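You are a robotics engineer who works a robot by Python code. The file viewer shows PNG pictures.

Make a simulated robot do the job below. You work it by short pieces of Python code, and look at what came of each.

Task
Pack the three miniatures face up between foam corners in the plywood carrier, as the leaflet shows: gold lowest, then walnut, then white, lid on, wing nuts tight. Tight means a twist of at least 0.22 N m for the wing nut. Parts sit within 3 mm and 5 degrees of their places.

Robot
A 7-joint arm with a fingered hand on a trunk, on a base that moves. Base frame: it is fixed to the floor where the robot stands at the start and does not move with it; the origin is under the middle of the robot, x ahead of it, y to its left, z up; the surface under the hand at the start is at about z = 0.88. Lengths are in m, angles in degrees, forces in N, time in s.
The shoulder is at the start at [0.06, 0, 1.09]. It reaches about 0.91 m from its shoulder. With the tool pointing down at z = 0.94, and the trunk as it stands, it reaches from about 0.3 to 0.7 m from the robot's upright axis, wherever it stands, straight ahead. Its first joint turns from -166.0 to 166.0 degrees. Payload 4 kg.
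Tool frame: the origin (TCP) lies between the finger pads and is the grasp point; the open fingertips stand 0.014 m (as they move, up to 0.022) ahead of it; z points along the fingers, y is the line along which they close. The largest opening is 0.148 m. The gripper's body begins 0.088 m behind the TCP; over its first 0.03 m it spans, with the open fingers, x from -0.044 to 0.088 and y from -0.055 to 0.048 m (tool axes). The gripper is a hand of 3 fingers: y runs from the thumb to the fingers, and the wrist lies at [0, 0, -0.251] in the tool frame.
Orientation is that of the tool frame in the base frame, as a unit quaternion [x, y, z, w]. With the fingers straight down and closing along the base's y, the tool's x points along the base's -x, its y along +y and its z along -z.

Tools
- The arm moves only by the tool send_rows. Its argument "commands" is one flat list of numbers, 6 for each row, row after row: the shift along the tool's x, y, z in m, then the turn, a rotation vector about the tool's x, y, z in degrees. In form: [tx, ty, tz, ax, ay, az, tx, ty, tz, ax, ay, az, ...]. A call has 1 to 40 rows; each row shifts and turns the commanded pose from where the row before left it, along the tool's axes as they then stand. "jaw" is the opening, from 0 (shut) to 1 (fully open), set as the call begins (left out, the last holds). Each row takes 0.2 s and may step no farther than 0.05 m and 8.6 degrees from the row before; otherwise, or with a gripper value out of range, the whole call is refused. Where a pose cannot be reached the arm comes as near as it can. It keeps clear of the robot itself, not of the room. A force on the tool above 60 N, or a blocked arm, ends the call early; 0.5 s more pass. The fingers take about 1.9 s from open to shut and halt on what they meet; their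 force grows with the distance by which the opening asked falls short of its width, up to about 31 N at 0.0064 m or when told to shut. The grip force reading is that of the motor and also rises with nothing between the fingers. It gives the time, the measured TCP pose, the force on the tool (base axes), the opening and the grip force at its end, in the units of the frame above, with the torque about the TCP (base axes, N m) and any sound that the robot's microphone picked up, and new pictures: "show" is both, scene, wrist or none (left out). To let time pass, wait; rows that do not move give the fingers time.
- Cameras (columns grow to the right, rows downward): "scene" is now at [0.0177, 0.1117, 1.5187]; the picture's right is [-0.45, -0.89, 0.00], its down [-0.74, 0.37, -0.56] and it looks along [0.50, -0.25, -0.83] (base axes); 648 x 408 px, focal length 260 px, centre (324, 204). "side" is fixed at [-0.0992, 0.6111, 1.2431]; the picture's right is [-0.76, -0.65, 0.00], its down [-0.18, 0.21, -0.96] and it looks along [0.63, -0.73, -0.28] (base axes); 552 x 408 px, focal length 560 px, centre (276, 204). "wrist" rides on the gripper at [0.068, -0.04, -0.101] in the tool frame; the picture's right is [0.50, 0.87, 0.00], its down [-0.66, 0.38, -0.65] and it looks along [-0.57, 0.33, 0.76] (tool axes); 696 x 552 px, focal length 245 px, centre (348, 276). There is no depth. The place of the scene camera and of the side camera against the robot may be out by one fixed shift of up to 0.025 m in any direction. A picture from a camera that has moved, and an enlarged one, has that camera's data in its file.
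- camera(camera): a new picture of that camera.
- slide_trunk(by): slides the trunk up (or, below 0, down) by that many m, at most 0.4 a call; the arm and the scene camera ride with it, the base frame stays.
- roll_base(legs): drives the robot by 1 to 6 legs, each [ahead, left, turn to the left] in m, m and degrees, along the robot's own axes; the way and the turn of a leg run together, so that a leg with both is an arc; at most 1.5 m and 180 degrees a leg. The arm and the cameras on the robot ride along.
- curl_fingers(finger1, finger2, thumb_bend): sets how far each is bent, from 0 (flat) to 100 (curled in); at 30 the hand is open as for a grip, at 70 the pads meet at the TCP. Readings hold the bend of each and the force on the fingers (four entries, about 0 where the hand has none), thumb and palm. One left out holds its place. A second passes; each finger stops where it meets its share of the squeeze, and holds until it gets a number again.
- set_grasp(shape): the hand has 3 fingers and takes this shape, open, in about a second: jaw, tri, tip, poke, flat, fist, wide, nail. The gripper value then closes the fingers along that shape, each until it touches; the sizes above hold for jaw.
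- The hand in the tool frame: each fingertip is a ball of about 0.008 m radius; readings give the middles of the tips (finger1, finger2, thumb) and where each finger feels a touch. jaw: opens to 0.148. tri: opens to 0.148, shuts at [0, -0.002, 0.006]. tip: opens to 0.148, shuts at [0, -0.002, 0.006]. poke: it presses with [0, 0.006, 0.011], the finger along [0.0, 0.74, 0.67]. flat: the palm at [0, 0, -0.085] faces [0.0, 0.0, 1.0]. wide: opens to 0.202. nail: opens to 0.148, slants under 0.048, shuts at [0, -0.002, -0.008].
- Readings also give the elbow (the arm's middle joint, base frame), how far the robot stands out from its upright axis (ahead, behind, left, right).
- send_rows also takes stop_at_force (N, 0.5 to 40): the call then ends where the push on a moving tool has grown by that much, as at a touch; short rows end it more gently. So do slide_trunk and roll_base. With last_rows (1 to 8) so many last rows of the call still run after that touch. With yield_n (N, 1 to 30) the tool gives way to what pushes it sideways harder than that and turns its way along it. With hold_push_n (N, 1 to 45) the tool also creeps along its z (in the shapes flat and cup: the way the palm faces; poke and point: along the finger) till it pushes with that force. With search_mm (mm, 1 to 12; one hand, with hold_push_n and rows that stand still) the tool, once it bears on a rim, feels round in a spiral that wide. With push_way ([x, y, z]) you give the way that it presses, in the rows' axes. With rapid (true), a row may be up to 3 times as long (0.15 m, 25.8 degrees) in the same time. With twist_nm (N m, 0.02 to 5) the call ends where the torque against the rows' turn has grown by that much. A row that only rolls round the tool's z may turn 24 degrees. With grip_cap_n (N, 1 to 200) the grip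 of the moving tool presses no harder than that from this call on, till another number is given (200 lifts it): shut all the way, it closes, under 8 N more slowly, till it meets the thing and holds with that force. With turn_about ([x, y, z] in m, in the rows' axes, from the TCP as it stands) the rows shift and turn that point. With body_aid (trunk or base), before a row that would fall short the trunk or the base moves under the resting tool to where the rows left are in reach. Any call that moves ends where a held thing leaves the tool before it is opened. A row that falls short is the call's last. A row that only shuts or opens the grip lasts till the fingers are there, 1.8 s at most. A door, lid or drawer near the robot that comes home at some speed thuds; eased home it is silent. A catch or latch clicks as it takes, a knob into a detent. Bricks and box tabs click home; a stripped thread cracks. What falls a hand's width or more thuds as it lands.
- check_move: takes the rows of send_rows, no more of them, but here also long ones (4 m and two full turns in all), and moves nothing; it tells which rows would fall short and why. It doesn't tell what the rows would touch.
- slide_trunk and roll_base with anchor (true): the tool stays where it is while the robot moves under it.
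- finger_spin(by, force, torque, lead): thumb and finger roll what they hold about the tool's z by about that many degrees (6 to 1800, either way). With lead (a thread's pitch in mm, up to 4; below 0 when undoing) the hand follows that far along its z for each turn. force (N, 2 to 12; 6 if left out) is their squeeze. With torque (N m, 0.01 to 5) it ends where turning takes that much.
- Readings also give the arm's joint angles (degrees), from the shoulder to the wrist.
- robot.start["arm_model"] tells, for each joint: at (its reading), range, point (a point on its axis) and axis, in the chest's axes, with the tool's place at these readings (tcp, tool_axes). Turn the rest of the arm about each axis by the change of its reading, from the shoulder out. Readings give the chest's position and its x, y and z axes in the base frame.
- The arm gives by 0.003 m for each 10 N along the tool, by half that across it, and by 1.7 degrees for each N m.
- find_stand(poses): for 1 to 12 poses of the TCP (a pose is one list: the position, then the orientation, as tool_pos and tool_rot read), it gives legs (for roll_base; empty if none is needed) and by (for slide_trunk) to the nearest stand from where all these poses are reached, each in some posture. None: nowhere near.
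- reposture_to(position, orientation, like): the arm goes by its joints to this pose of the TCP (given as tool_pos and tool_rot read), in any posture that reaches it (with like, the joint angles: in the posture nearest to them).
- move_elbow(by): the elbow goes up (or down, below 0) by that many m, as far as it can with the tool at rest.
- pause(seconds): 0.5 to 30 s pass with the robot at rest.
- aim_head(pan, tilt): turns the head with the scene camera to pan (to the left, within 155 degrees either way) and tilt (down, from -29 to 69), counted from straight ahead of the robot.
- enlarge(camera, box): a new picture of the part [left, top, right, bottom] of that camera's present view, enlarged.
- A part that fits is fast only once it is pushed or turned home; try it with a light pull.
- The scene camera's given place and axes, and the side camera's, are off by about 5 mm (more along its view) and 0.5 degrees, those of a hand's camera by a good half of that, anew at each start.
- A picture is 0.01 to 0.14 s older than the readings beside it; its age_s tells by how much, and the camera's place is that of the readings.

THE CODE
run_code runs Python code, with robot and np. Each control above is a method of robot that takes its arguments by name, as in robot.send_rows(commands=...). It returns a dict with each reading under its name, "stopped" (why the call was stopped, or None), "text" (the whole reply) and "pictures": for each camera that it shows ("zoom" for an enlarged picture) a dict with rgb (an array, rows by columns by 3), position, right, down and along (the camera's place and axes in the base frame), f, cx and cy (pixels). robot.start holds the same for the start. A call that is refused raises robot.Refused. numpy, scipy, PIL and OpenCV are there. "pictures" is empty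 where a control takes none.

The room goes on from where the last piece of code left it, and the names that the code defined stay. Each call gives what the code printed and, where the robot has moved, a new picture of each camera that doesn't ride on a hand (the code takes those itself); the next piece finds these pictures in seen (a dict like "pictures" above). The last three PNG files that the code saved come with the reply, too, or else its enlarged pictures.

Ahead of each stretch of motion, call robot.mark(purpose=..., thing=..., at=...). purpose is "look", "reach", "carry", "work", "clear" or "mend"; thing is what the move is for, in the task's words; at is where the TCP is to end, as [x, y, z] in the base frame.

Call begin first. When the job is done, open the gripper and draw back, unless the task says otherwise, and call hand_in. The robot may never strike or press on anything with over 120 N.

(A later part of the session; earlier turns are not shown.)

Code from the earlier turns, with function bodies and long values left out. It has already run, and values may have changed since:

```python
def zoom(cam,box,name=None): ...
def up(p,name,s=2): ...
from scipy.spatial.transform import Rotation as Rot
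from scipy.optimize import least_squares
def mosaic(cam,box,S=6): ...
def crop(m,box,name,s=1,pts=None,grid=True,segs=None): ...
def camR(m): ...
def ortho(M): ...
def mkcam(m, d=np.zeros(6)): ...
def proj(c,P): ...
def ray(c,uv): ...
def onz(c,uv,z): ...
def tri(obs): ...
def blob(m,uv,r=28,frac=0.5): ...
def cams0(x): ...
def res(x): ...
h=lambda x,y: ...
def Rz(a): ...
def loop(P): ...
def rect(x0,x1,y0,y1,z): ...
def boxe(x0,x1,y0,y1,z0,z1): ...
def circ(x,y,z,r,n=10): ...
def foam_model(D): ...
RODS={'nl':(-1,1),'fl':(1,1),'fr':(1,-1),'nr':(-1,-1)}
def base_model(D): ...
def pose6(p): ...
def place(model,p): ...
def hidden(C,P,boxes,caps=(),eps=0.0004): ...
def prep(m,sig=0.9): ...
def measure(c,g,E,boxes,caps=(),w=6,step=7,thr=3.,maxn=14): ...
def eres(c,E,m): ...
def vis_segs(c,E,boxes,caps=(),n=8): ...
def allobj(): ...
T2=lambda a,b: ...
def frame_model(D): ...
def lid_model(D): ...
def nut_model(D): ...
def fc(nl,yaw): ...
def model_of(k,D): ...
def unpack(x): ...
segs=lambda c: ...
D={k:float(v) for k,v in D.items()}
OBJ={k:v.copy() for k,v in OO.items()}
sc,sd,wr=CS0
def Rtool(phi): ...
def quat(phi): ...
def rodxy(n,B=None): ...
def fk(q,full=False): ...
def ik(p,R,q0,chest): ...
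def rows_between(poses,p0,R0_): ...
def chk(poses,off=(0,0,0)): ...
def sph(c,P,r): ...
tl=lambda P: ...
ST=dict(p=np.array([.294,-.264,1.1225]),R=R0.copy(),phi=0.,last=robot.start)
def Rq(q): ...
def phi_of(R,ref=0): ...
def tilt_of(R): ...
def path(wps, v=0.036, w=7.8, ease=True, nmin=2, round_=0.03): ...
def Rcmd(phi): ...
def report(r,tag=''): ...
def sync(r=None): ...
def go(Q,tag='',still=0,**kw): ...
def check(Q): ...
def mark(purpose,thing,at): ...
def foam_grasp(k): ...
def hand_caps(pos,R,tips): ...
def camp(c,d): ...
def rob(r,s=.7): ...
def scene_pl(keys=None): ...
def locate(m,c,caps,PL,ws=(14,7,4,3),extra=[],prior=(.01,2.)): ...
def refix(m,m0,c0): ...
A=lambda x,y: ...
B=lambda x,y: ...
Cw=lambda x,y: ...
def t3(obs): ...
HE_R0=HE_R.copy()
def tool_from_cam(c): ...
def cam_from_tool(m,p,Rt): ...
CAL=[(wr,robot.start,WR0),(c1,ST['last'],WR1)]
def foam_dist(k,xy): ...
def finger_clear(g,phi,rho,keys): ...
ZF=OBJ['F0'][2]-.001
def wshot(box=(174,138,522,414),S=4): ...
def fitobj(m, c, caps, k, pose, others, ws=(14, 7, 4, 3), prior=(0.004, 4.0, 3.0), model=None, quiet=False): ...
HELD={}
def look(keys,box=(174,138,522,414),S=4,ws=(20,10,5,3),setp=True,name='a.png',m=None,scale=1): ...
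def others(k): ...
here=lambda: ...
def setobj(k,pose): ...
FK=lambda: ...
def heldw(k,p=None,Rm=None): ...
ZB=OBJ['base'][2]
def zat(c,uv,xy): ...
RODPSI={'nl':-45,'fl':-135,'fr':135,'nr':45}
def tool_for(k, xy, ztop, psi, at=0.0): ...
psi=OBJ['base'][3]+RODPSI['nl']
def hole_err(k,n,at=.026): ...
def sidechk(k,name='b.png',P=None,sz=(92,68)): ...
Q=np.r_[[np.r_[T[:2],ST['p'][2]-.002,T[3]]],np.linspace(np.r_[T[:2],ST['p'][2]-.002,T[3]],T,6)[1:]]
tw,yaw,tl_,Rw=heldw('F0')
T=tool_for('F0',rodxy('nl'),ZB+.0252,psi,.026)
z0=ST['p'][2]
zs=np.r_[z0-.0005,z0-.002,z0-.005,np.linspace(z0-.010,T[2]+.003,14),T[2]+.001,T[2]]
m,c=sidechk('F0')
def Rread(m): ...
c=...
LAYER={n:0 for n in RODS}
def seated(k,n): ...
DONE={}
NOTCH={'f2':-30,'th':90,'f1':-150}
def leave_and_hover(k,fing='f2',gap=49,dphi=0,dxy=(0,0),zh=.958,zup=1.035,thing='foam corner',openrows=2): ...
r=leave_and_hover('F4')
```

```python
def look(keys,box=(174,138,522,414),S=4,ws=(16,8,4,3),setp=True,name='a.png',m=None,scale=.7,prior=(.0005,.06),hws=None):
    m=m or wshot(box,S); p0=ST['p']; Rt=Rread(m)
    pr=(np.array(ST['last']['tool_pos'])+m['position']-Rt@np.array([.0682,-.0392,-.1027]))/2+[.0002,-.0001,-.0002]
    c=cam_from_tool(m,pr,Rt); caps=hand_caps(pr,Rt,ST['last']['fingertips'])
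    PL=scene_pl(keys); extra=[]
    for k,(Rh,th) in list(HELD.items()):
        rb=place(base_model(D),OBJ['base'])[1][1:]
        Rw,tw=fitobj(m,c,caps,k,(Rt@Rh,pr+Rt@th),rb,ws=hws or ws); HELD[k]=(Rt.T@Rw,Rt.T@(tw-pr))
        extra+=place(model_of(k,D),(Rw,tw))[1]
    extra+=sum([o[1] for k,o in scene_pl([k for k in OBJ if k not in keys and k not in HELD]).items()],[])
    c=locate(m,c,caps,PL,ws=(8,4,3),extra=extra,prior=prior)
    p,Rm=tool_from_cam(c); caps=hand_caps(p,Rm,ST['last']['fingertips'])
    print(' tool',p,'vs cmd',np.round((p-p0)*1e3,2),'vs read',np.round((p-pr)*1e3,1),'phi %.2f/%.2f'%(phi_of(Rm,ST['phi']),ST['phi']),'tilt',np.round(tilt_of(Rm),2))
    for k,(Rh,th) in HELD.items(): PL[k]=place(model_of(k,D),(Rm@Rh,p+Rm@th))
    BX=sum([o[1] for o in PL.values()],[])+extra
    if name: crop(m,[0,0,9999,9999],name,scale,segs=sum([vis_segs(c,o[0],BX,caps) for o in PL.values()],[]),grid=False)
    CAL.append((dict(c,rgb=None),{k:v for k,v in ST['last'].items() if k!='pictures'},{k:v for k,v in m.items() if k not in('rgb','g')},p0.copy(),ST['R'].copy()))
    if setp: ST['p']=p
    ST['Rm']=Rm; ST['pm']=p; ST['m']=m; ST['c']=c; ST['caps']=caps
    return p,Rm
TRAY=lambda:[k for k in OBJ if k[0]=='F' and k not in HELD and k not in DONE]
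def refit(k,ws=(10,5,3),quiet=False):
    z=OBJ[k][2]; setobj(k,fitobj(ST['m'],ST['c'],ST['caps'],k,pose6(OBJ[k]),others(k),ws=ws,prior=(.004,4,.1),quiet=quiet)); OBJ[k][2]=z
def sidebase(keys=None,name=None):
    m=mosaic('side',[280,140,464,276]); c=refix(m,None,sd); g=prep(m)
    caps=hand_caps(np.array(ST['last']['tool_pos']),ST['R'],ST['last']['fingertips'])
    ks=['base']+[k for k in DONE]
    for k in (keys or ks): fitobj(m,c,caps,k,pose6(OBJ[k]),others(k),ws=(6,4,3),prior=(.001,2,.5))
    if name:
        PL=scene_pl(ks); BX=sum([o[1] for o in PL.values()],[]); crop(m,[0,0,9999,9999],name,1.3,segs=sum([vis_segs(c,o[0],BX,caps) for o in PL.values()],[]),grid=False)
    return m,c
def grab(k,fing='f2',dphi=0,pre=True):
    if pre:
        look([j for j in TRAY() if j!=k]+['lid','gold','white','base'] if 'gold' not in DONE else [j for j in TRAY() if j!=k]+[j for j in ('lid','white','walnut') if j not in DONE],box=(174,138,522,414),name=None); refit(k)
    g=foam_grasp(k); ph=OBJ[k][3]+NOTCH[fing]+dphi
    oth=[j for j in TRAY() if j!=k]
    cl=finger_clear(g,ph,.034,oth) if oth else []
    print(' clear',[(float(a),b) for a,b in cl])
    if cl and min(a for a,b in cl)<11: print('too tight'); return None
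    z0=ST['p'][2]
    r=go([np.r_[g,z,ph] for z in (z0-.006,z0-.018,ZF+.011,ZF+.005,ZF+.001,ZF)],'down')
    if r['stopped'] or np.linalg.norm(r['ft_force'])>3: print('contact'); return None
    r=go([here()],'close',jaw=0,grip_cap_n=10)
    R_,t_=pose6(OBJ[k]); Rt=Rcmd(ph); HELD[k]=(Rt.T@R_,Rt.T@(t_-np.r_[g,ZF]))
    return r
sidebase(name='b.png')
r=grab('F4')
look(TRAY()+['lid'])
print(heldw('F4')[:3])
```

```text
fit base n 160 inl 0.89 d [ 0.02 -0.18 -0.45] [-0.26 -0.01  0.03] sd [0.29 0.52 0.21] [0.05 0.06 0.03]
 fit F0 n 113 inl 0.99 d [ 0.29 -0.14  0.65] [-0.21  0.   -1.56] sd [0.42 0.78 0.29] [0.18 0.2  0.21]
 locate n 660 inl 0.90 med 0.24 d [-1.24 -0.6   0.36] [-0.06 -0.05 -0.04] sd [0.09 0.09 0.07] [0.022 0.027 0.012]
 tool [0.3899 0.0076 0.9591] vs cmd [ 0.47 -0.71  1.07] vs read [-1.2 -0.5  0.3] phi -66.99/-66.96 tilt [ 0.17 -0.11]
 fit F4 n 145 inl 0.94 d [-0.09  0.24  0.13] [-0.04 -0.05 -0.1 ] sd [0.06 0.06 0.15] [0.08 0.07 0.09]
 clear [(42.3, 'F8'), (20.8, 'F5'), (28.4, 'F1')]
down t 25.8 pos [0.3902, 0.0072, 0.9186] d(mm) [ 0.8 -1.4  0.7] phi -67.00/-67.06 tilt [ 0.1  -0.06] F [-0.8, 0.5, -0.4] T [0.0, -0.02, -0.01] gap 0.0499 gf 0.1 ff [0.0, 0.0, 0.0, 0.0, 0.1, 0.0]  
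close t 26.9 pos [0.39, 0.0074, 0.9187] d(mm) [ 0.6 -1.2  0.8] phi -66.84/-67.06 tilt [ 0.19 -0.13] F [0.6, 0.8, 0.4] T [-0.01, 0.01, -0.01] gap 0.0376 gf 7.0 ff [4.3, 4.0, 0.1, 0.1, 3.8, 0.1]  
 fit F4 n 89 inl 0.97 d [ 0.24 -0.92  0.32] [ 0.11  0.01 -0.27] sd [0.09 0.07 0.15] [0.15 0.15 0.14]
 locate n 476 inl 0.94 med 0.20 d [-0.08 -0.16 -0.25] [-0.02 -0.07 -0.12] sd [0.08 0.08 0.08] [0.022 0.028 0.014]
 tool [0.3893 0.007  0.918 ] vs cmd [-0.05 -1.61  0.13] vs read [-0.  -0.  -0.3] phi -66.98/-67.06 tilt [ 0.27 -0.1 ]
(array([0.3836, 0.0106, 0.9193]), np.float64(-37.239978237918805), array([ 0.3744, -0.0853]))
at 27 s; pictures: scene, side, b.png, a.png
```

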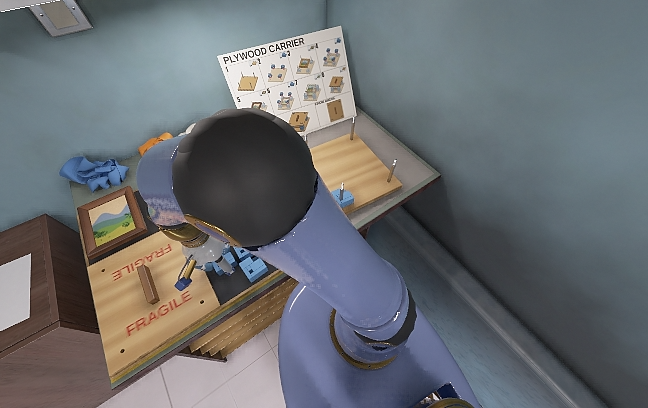

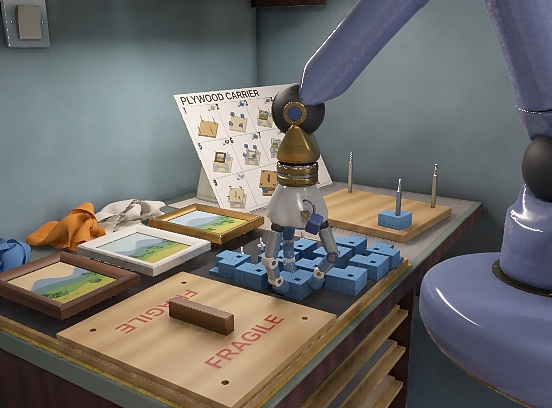

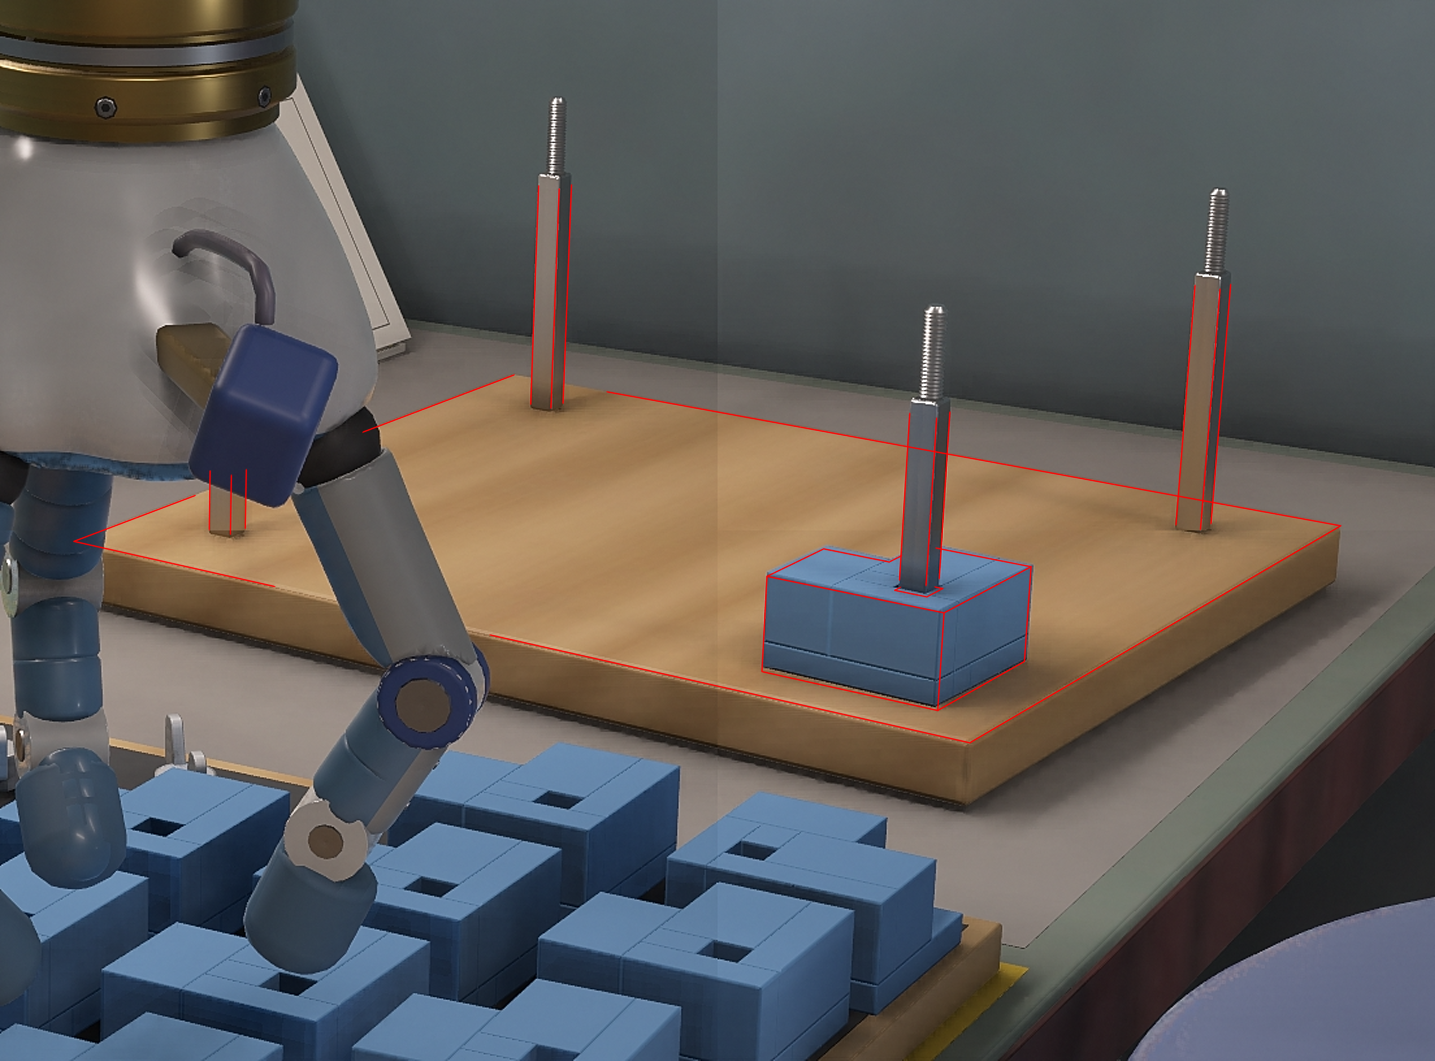

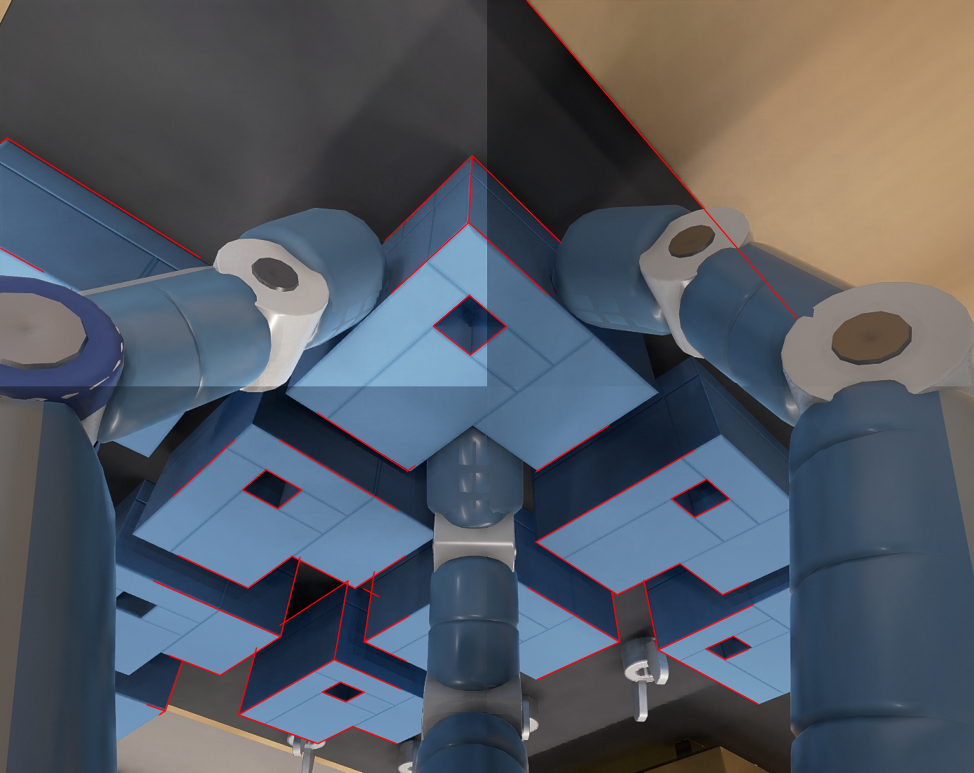

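```python
def carry(k,n,ztr=1.048,turn=None):
    psi=OBJ['base'][3]+RODPSI[n]
    T=tool_for(k,rodxy(n),ZB+.1012+.026+.005,psi,.026)
    if turn is not None: T[3]+=360*np.round((ST['phi']+turn-T[3])/360)
    p=ST['p'].copy(); ph0=ST['phi']; d=T[:2]-p[:2]
    s=np.clip((-.262-p[1])/d[1],.1,.6)
    mark('carry','foam corner',[T[0],T[1],ZB+.026*(LAYER[n]+1)])
    Q=path([[p[0],p[1],.965,ph0],[*(p[:2]+d*s),ztr,ph0+(T[3]-ph0)*s],[T[0],T[1],ztr+.002,T[3]],T],round_=.025)
    c=check(Q); print(len(Q),c)
    if 'every row' not in c: return None
    return go(Q,'carry')
def CARK(): return ['base']+[k for k in DONE if k not in HELD]
def tipcheck(n):
    m,c=ST['m'],ST['c']; g=prep(m); xy=rodxy(n); d=np.zeros(2)
    E0=np.array(circ(0,0,0,.0019,12),float)
    for w in (8,5,3):
        mm=measure(c,g,E0+np.r_[xy+d,ZB+.1012],[],(),w=w,step=3)
        if mm is None: return None
        f=lambda q:rob(eres(c,E0*q[2]+np.r_[xy+q[:2],ZB+.1012],mm),1.)
        s=least_squares(f,np.r_[d,1.],x_scale=[.001,.001,.5]); d=s.x[:2]
    print(' tip seen at',np.round(d*1e3,2),'r %.2f'%(s.x[2]*1.9),'n',len(s.fun),'res %.2f'%np.sqrt(np.mean(s.fun**2)))
    uv=proj(c,np.r_[xy+d,ZB+.1012]); crop(m,[uv[0]-110,uv[1]-90,uv[0]+110,uv[1]+90],'c.png',3,grid=False,segs=[(proj(c,a),proj(c,b)) for a,b in E0*s.x[2]+np.r_[xy+d,ZB+.1012]])
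    return d
def onto_tip(k,n,box=(0,0,696,414)):
    look(CARK()+TRAY()+[j for j in ('gold',) if j not in DONE],box=box,name=None); e=hole_err(k,n)
    if np.linalg.norm(e)>.005: print('too far off'); return None
    psi=OBJ['base'][3]+RODPSI[n]
    T=tool_for(k,rodxy(n),ZB+.1045,psi,.026); a=np.r_[T[:2],ST['p'][2]-.002,T[3]]
    r=go(np.linspace(a,T,6),'onto tip',stop_at_force=4)
    look(CARK()+TRAY()+[j for j in ('gold',) if j not in DONE],box=box,scale=.5); hole_err(k,n); ST['tip']=tipcheck(n)
    return r
def slide(k,n,dxy=(0,0)):
    psi=OBJ['base'][3]+RODPSI[n]
    T=tool_for(k,rodxy(n)+np.array(dxy),ZB+.026*(LAYER[n]+1)+.0002,psi,.026); z0=ST['p'][2]
    nn=max(2,int(np.ceil((z0-.010-T[2]-.003)/.005))+1)
    zs=np.r_[z0-.0005,z0-.002,z0-.005,np.linspace(z0-.010,T[2]+.003,nn),T[2]+.001,T[2]]
    r=go([np.r_[T[:2],z,T[3]] for z in zs],'slide',stop_at_force=6)
    left=r['tool_pos'][2]-T[2]; print(' short of seat by %.1f mm'%(left*1e3))
    if r['stopped']: ST['p'][2]=r['tool_pos'][2]
    return left<.003
r=carry('F4','fl')
if r and not r['stopped']: r=onto_tip('F4','fl')
```

```text
16 every row is in reach
carry t 30.6 pos [0.6271, -0.3467, 1.0304] d(mm) [ 0.5  1.1 -0.7] phi -162.62/-162.59 tilt [0.23 0.03] F [0.9, 0.3, -0.2] T [0.01, -0.01, 0.0] gap 0.0377 gf 6.2 ff [5.7, 7.5, 0.0, 0.1, 5.0, 0.0]  
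 fit F4 n 86 inl 0.88 d [-0.48 -0.36  0.22] [-0.01  0.33  0.45] sd [0.09 0.09 0.17] [0.16 0.17 0.17]
 locate n 636 inl 0.86 med 0.29 d [-0.07  0.57  0.16] [-0.05  0.   -0.09] sd [0.1  0.13 0.13] [0.023 0.019 0.019]
 tool [ 0.6277 -0.3454  1.0307] vs cmd [ 1.1   2.32 -0.45] vs read [-0.   0.6  0.1] phi -162.51/-162.59 tilt [ 0.27 -0.01]
 hole err mm [0.37 2.13] yaw err 0.45 tilt [0.26 0.21] top over base 132.0
onto tip t 32.3 pos [0.6266, -0.3494, 1.0048] d(mm) [-0.7 -1.9  1.6] phi -162.86/-163.03 tilt [ 0.24 -0.08] F [0.3, -0.1, -0.2] T [0.0, -0.03, 0.0] gap 0.0377 gf 7.2 ff [5.7, 7.5, 0.1, 0.0, 5.0, 0.0]  
 fit F4 n 86 inl 0.92 d [-0.06  0.04 -0.15] [-0.23  0.25  1.1 ] sd [0.07 0.07 0.13] [0.14 0.14 0.14]
 locate n 399 inl 0.80 med 0.33 d [-1.12  1.29 -0.48] [ 0.03 -0.04 -0.03] sd [0.11 0.13 0.16] [0.029 0.022 0.019]
 tool [ 0.6263 -0.3484  1.0036] vs cmd [-1.01 -0.85  0.42] vs read [-1.1  1.2 -0.4] phi -162.95/-163.03 tilt [ 0.27 -0.1 ]
 hole err mm [-1.16 -0.92] yaw err 1.10 tilt [0.02 0.38] top over base 104.8
 tip seen at [0.15 0.23] r 2.08 n 23 res 0.49
at 32 s; pictures: scene, side, a.png, c.png
```

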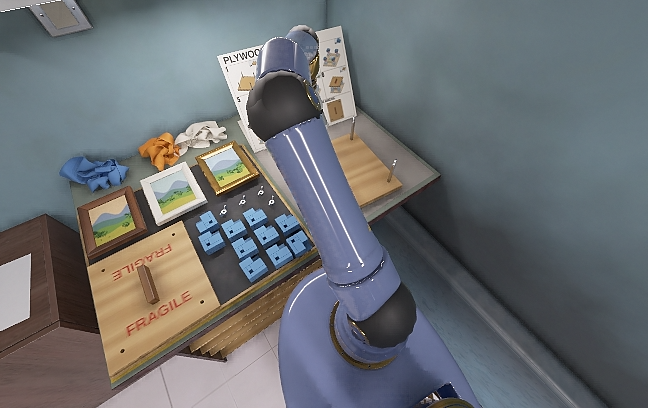

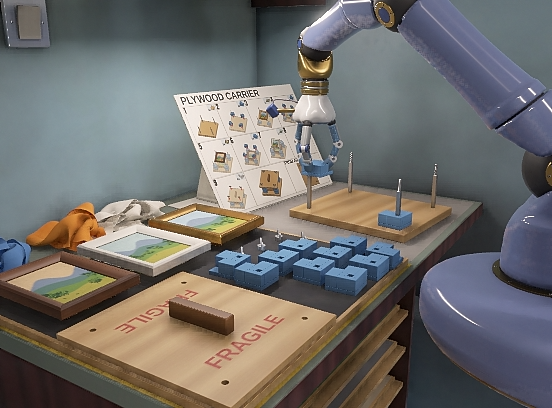

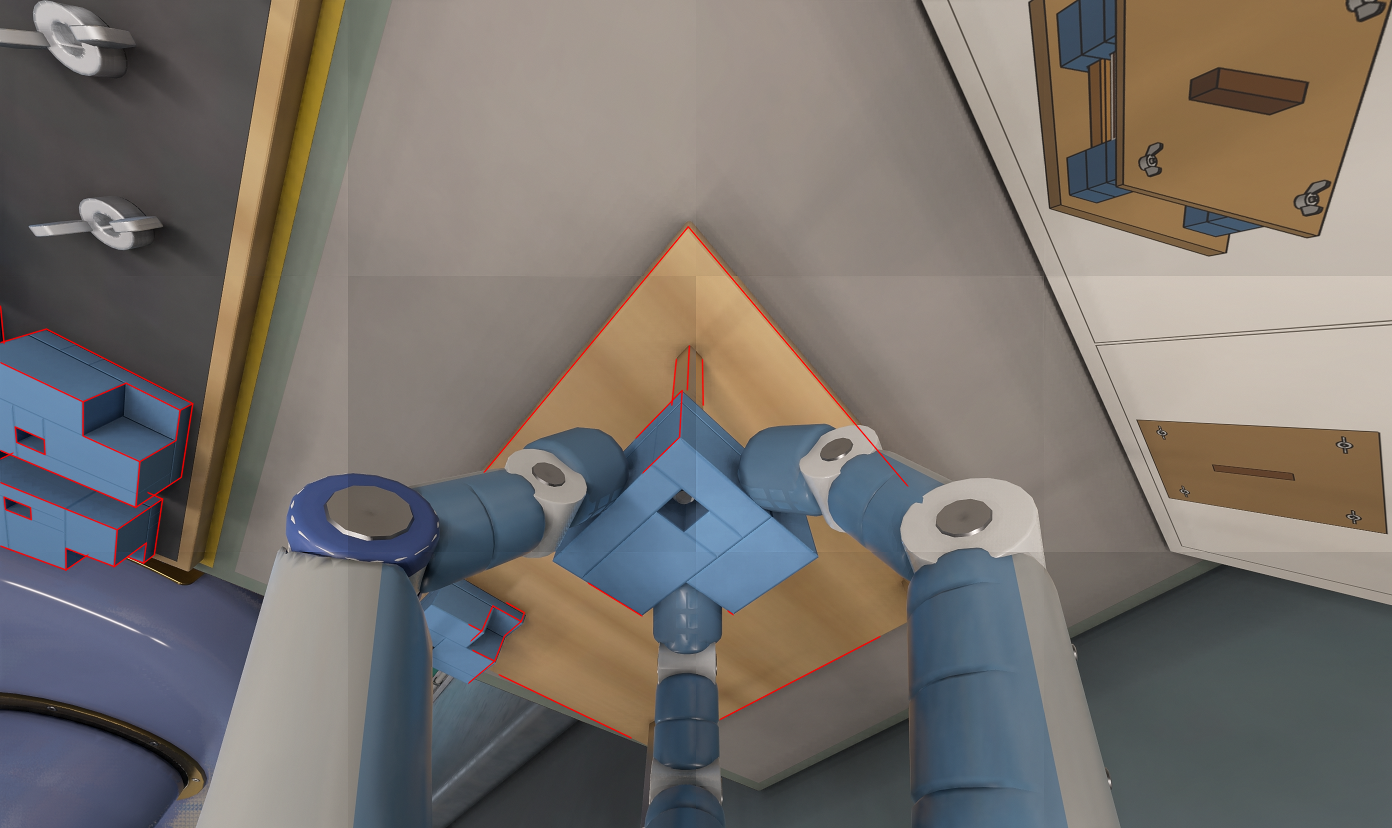

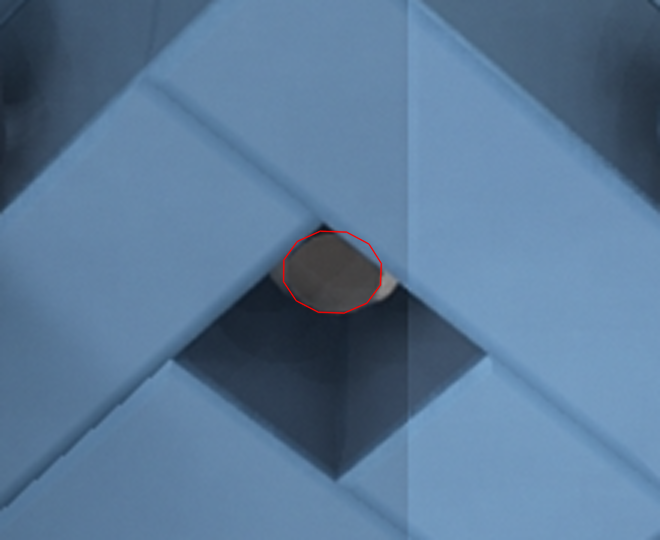

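```python
def centre(k,n,box=(174,0,522,414),tol=.0007,maxit=2):
    psi=OBJ['base'][3]+RODPSI[n]
    for it in range(maxit):
        tw,yaw,tl_,Rw=heldw(k); e=(tw+Rw@[0,0,-.026])[:2]-rodxy(n)
        if np.abs(Rz(-OBJ['base'][3])[:2,:2]@e).max()<tol: return True
        top=max(ZB+.1032,tw[2]-.001)
        T=tool_for(k,rodxy(n),top,psi,.026)
        go([T,T],'centre'); look(CARK()+TRAY(),box=box,name=None,ws=(8,4,3)); hole_err(k,n)
    return False
centre('F4','fl',maxit=1)
ok=slide('F4','fl'); print(ok)
```

```text
centre t 32.7 pos [0.6282, -0.3488, 1.0033] d(mm) [ 0.8 -1.4  0.7] phi -163.90/-164.14 tilt [0.32 0.16] F [0.2, 0.1, -0.1] T [0.01, -0.01, 0.02] gap 0.0377 gf 7.2 ff [5.6, 7.6, 0.0, 0.0, 4.9, 0.0]  
 fit F4 n 86 inl 0.94 d [ 0.   -0.01  0.02] [ 0.06 -0.02  0.01] sd [0.07 0.07 0.13] [0.13 0.14 0.13]
 locate n 106 inl 0.52 med 0.88 d [-0.8   0.4  -0.81] [-0.02  0.07 -0.1 ] sd [0.18 0.19 0.26] [0.045 0.044 0.043]
 tool [ 0.6278 -0.3479  1.0022] vs cmd [ 0.43 -0.51 -0.42] vs read [-0.9  0.5 -0.8] phi -164.05/-164.14 tilt [ 0.25 -0.  ]
 hole err mm [ 0.4 -0.5] yaw err 0.01 tilt [0.08 0.47] top over base 103.4
slide t 36.7 pos [0.6282, -0.3486, 0.9255] d(mm) [ 0.8 -1.2  0.5] phi -164.02/-164.14 tilt [0.32 0.16] F [0.6, -0.2, -0.9] T [0.04, 0.02, -0.01] gap 0.0373 gf 7.3 ff [4.9, 7.5, 0.0, 0.0, 5.1, 0.0]  
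 short of seat by 0.5 mm
True
at 37 s; pictures: scene, side, 242_zoom.png, 243_zoom.png, 244_zoom.png
```

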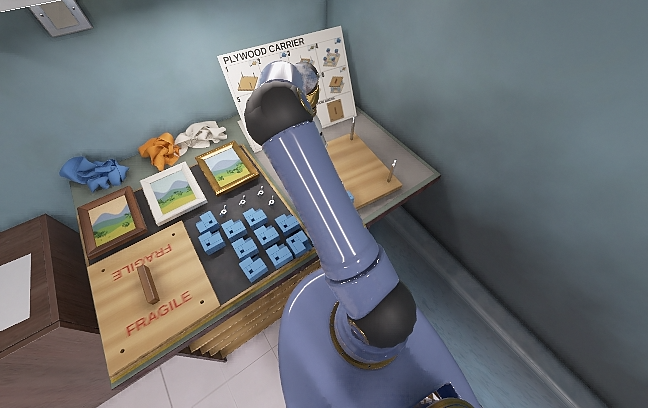

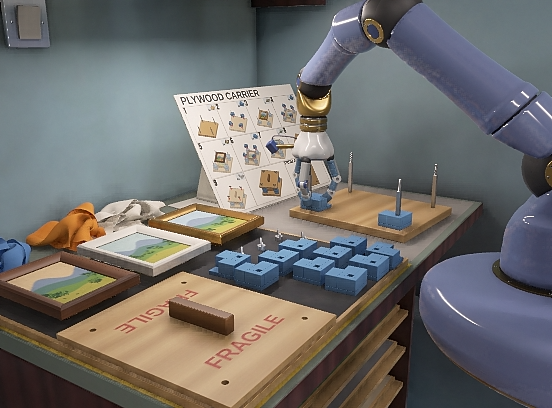

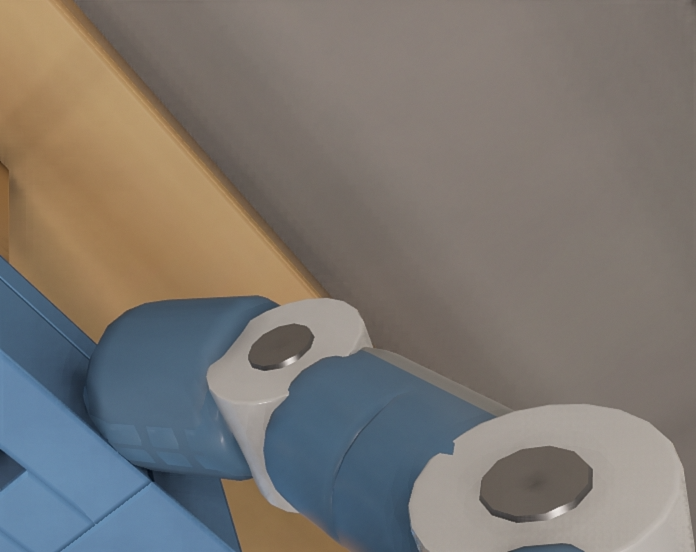

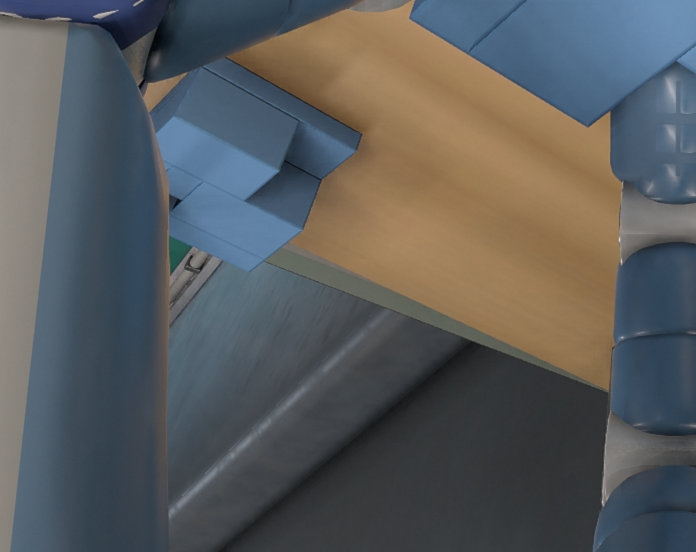

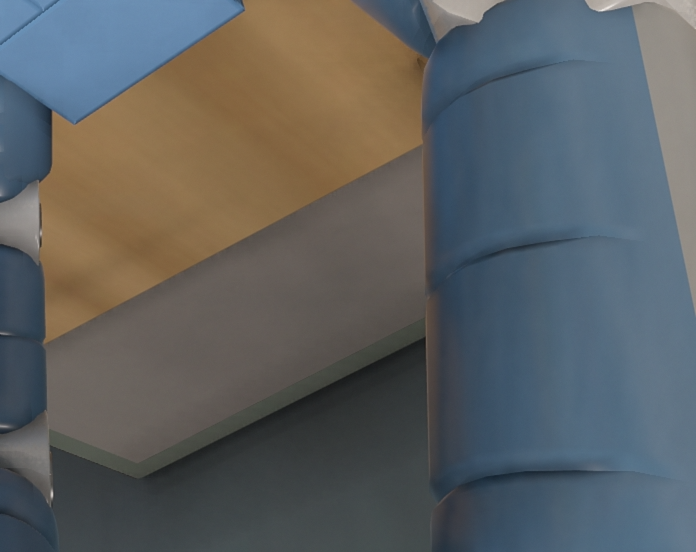

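```python
def sidefit(keys,name='b.png',fitbase=True):
    m=mosaic('side',[280,140,464,276]); c=refix(m,None,sd)
    caps=hand_caps(np.array(ST['last']['tool_pos']),ST['R'],ST['last']['fingertips'])
    if fitbase: fitobj(m,c,caps,'base',pose6(OBJ['base']),others('base'),ws=(6,4,3),prior=(.001,2,.5))
    for k in keys:
        ps=fitobj(m,c,caps,k,pose6(OBJ[k]),others(k),ws=(6,4,3),prior=(.0005 if k[0]=='F' else .001,2,.3)); setobj(k,ps)
        if k[0]=='F': print('  ',k,DONE[k],'off',np.round((OBJ[k][:2]-rodxy(DONE[k]))*1e3,1),'top %.1f'%((OBJ[k][2]-ZB)*1e3),'yaw %.1f'%((OBJ[k][3]-OBJ['base'][3]-RODPSI[DONE[k]]+180)%360-180))
    ks=['base']+list(DONE)
    PL=scene_pl(ks); BX=sum([o[1] for o in PL.values()],[]); crop(m,[0,0,9999,9999],name,.9,segs=sum([vis_segs(c,o[0],BX,caps) for o in PL.values()],[]),grid=False)
seated('F4','fl')
r=leave_and_hover('F1')
sidefit(['F0','F4'])
r=grab('F1')
if r: look(TRAY()+['lid'],scale=.5); print(heldw('F1')[:3])
```

```text
release t 39.4 pos [0.6289, -0.3471, 1.0243] d(mm) [1.5 0.3 1.3] phi -164.02/-164.14 tilt [0.23 0.03] F [1.2, 0.7, -0.3] T [-0.02, 0.03, 0.01] gap 0.0497 gf 0.1 ff [0.0, 0.1, 0.0, 0.0, 0.0, 0.1]  
16 every row is in reach
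hover t 43.0 pos [0.3386, -0.0592, 0.9586] d(mm) [ 0.9 -1.4  0.6] phi -62.83/-62.94 tilt [ 0.1  -0.06] F [0.0, -0.4, -0.4] T [-0.01, -0.01, 0.02] gap 0.0498 gf 0.1 ff [0.0, 0.1, 0.0, 0.1, 0.1, 0.0]  
 fit base n 129 inl 0.91 d [-0.03 -0.24 -0.5 ] [-0.19  0.16  0.06] sd [0.24 0.43 0.2 ] [0.07 0.09 0.04]
 fit F0 n 68 inl 0.97 d [ 0.27 -0.08  0.69] [-0.08  0.12 -1.54] sd [0.23 0.42 0.18] [0.2  0.24 0.21]
   F0 nl off [ 0.3 -0.1] top 26.7 yaw -1.5
 fit F4 n 90 inl 0.98 d [ 0.23 -0.    0.38] [-0.19  0.01 -1.18] sd [0.3  0.39 0.15] [0.17 0.18 0.3 ]
   F4 fl off [ 0.2 -0. ] top 26.4 yaw -1.2
 locate n 622 inl 0.95 med 0.22 d [-0.89  0.12  0.13] [ 0.07  0.04 -0.07] sd [0.08 0.1  0.1 ] [0.023 0.026 0.014]
 tool [ 0.3374 -0.0596  0.9592] vs cmd [-0.31 -1.78  1.21] vs read [-0.8 -0.   0.2] phi -62.82/-62.94 tilt [ 0.15 -0.06]
 fit F1 n 145 inl 0.94 d [-0.06 -0.1   0.15] [-0.03 -0.05 -0.07] sd [0.07 0.05 0.15] [0.08 0.07 0.09]
 clear [(39.9, 'F5'), (15.6, 'F5'), (39.4, 'F2')]
down t 44.5 pos [0.3366, -0.0566, 0.9183] d(mm) [-1.1  1.3  0.4] phi -62.93/-63.02 tilt [ 0.26 -0.02] F [0.9, 0.5, -0.4] T [0.0, 0.03, 0.02] gap 0.0498 gf 0.0 ff [0.0, 0.0, 0.0, 0.0, 0.0, 0.0]  
close t 46.0 pos [0.3367, -0.0566, 0.9184] d(mm) [-1.   1.3  0.5] phi -62.93/-63.02 tilt [ 0.26 -0.02] F [0.7, 0.3, -0.2] T [0.0, 0.02, 0.01] gap 0.0372 gf 9.9 ff [7.8, 7.8, 0.0, 0.0, 6.7, 0.0]  
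 fit F1 n 86 inl 0.94 d [ 1.33 -1.09  0.33] [-0.28  0.38 -1.16] sd [0.1  0.07 0.16] [0.15 0.16 0.14]
 locate n 552 inl 0.95 med 0.25 d [-0.04 -0.88  0.47] [ 0.   -0.06 -0.17] sd [0.07 0.08 0.08] [0.02  0.025 0.014]
 tool [ 0.3369 -0.0574  0.9183] vs cmd [-0.79  0.51  0.49] vs read [ 0.  -0.8  0.5] phi -62.91/-63.02 tilt [0.34 0.  ]
(array([ 0.3319, -0.0544,  0.9197]), np.float64(-34.067664044067556), array([0.0617, 0.3841]))
at 46 s; pictures: scene, side, b.png, a.png
```

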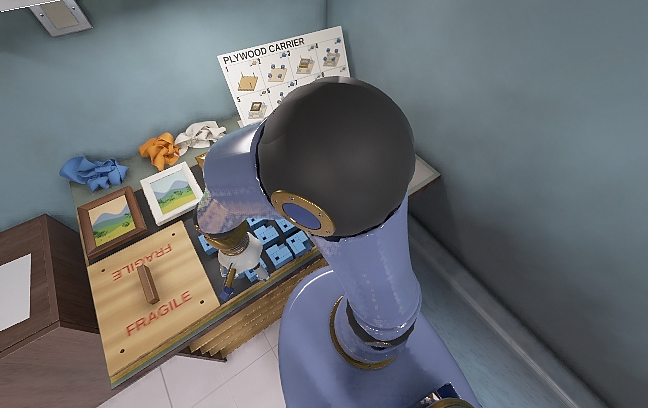

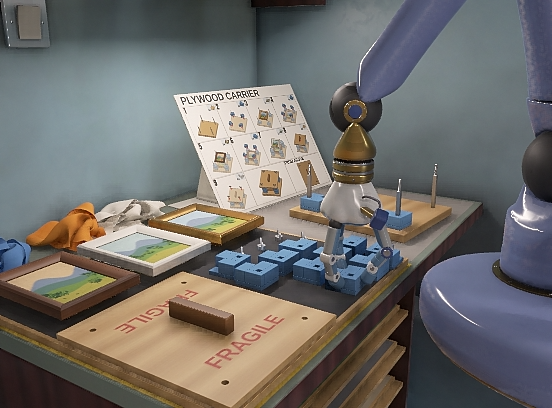

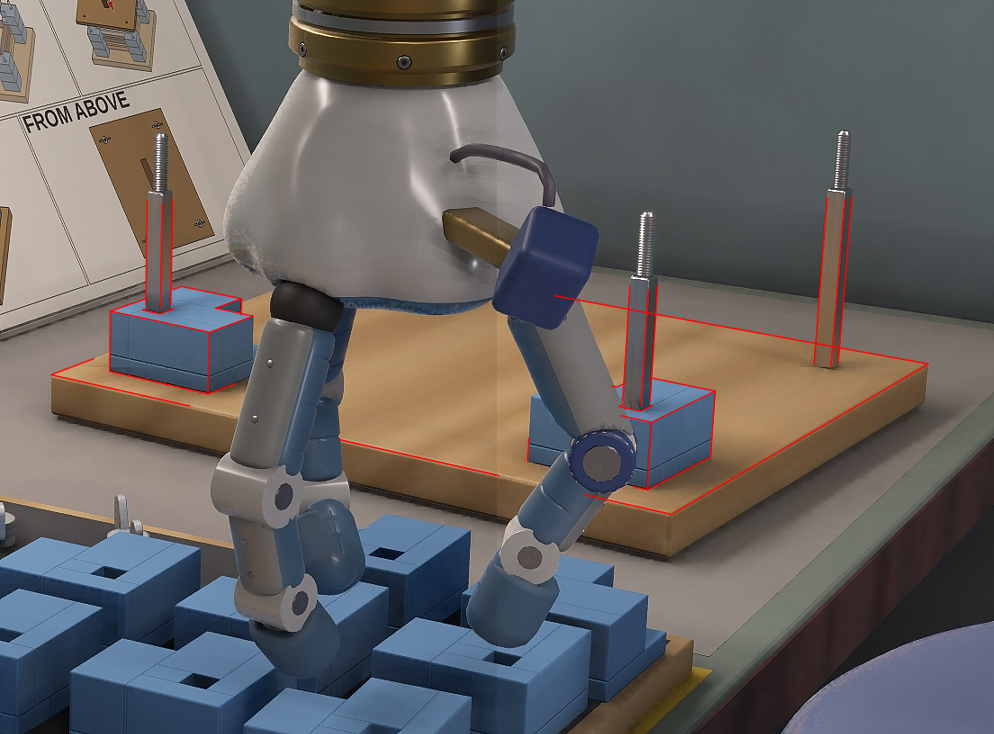

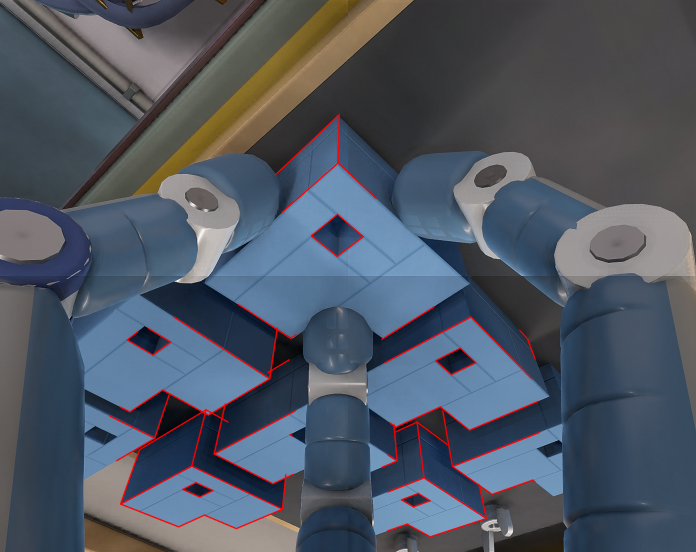

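```python
def put(k,n,turn=None):
    r=carry(k,n,turn=turn)
    if r is None or r['stopped']: return False
    r=onto_tip(k,n)
    if r is None or r['stopped']: return False
    centre(k,n,box=(0,138,696,414),maxit=1)
    return slide(k,n)
def seatcheck(k,n,name='b.png'):
    # pose of the held corner at its seat, from the wrist and the side camera
    look(CARK(),box=(174,138,522,414),name=None,ws=(8,4,3),setp=False); hole_err(k,n)
    m,c=sidechk(k,name); tw,yaw,tl_,Rw=heldw(k)
    R_,t_=fitobj(m,c,ST['caps'],k,(Rw,tw),others(k),ws=(6,4,3),prior=(.001,2,.5))
    y=(np.degrees(np.arctan2(R_[1,0],R_[0,0]))-OBJ['base'][3]-RODPSI[n]+180)%360-180
    print(' side: yaw err %.2f top %.1f'%(y,(t_[2]-ZB)*1e3)); return y
ok=put('F1','nr'); print(ok)
if ok: seatcheck('F1','nr')
```

```text
18 every row is in reach
carry t 50.1 pos [0.4277, -0.5226, 1.0303] d(mm) [ 2.  -0.5 -0.8] phi 18.30/18.28 tilt [0.34 0.05] F [0.5, -0.2, -0.5] T [0.0, 0.04, 0.0] gap 0.0373 gf 10.0 ff [7.8, 8.8, 0.1, 0.1, 6.5, 0.0]  
 fit F1 n 87 inl 0.98 d [0.69 0.07 0.3 ] [-0.09  0.74  1.91] sd [0.07 0.07 0.13] [0.13 0.14 0.13]
 locate n 317 inl 0.93 med 0.38 d [-0.35  1.12 -0.05] [ 0.03 -0.06 -0.07] sd [0.11 0.1  0.2 ] [0.029 0.017 0.013]
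 tool [ 0.4277 -0.521   1.0295] vs cmd [ 2.    1.08 -1.58] vs read [-0.4  1.2 -0. ] phi 18.23/18.28 tilt [0.34 0.21]
 hole err mm [2.41 1.24] yaw err 1.75 tilt [-0.18  0.72] top over base 130.9
onto tip t 51.6 pos [0.4254, -0.5232, 1.004] d(mm) [-0.  -0.8  0.8] phi 16.80/16.53 tilt [0.32 0.16] F [-0.4, -0.1, 0.2] T [0.03, 0.0, 0.01] gap 0.0373 gf 9.7 ff [7.8, 8.8, 0.0, 0.0, 6.5, 0.0]  
 fit F1 n 87 inl 0.98 d [0.03 0.02 0.04] [-0.05  0.07  0.02] sd [0.07 0.07 0.13] [0.14 0.14 0.13]
 locate n 356 inl 0.91 med 0.42 d [-0.2  0.4  0. ] [-0.02 -0.02 -0.1 ] sd [0.11 0.1  0.19] [0.03  0.017 0.012]
 tool [ 0.4252 -0.522   1.0038] vs cmd [-0.22  0.38  0.68] vs read [-0.3  0.4 -0. ] phi 16.68/16.53 tilt [0.28 0.17]
 hole err mm [-0.2   0.34] yaw err 0.22 tilt [-0.28  0.77] top over base 105.2
 tip seen at [-0.35 -0.29] r 2.05 n 24 res 0.16
slide t 56.0 pos [0.4261, -0.523, 0.9257] d(mm) [ 0.7 -0.7  0.9] phi 16.33/16.31 tilt [0.23 0.03] F [-0.2, -0.3, 2.6] T [0.06, -0.07, 0.0] gap 0.0374 gf 10.6 ff [7.4, 10.1, 0.1, 0.1, 6.8, 0.1]  
 short of seat by 0.9 mm
True
 fit F1 n 68 inl 0.91 d [ 0.13  0.18 -0.16] [ 0.19 -0.37 -0.72] sd [0.08 0.08 0.15] [0.15 0.15 0.13]
 locate n 62 inl 0.74 med 0.48 d [-0.31  1.02 -0.2 ] [-0.06 -0.05 -0.06] sd [0.2  0.18 0.28] [0.048 0.034 0.044]
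 tool [ 0.4251 -0.5224  0.9255] vs cmd [-0.35 -0.08  0.68] vs read [-0.5  1.  -0.3] phi 16.24/16.31 tilt [0.29 0.12]
 hole err mm [-0.05  0.21] yaw err -0.95 tilt [-0.06  0.36] top over base 26.7
 fit F1 n 71 inl 0.83 d [ 0.56 -0.02  0.17] [-0.55  0.18 -0.28] sd [0.45 0.86 0.3 ] [0.28 0.27 0.41]
 side: yaw err -1.23 top 26.9
at 56 s; pictures: scene, side, a.png, c.png, b.png
```

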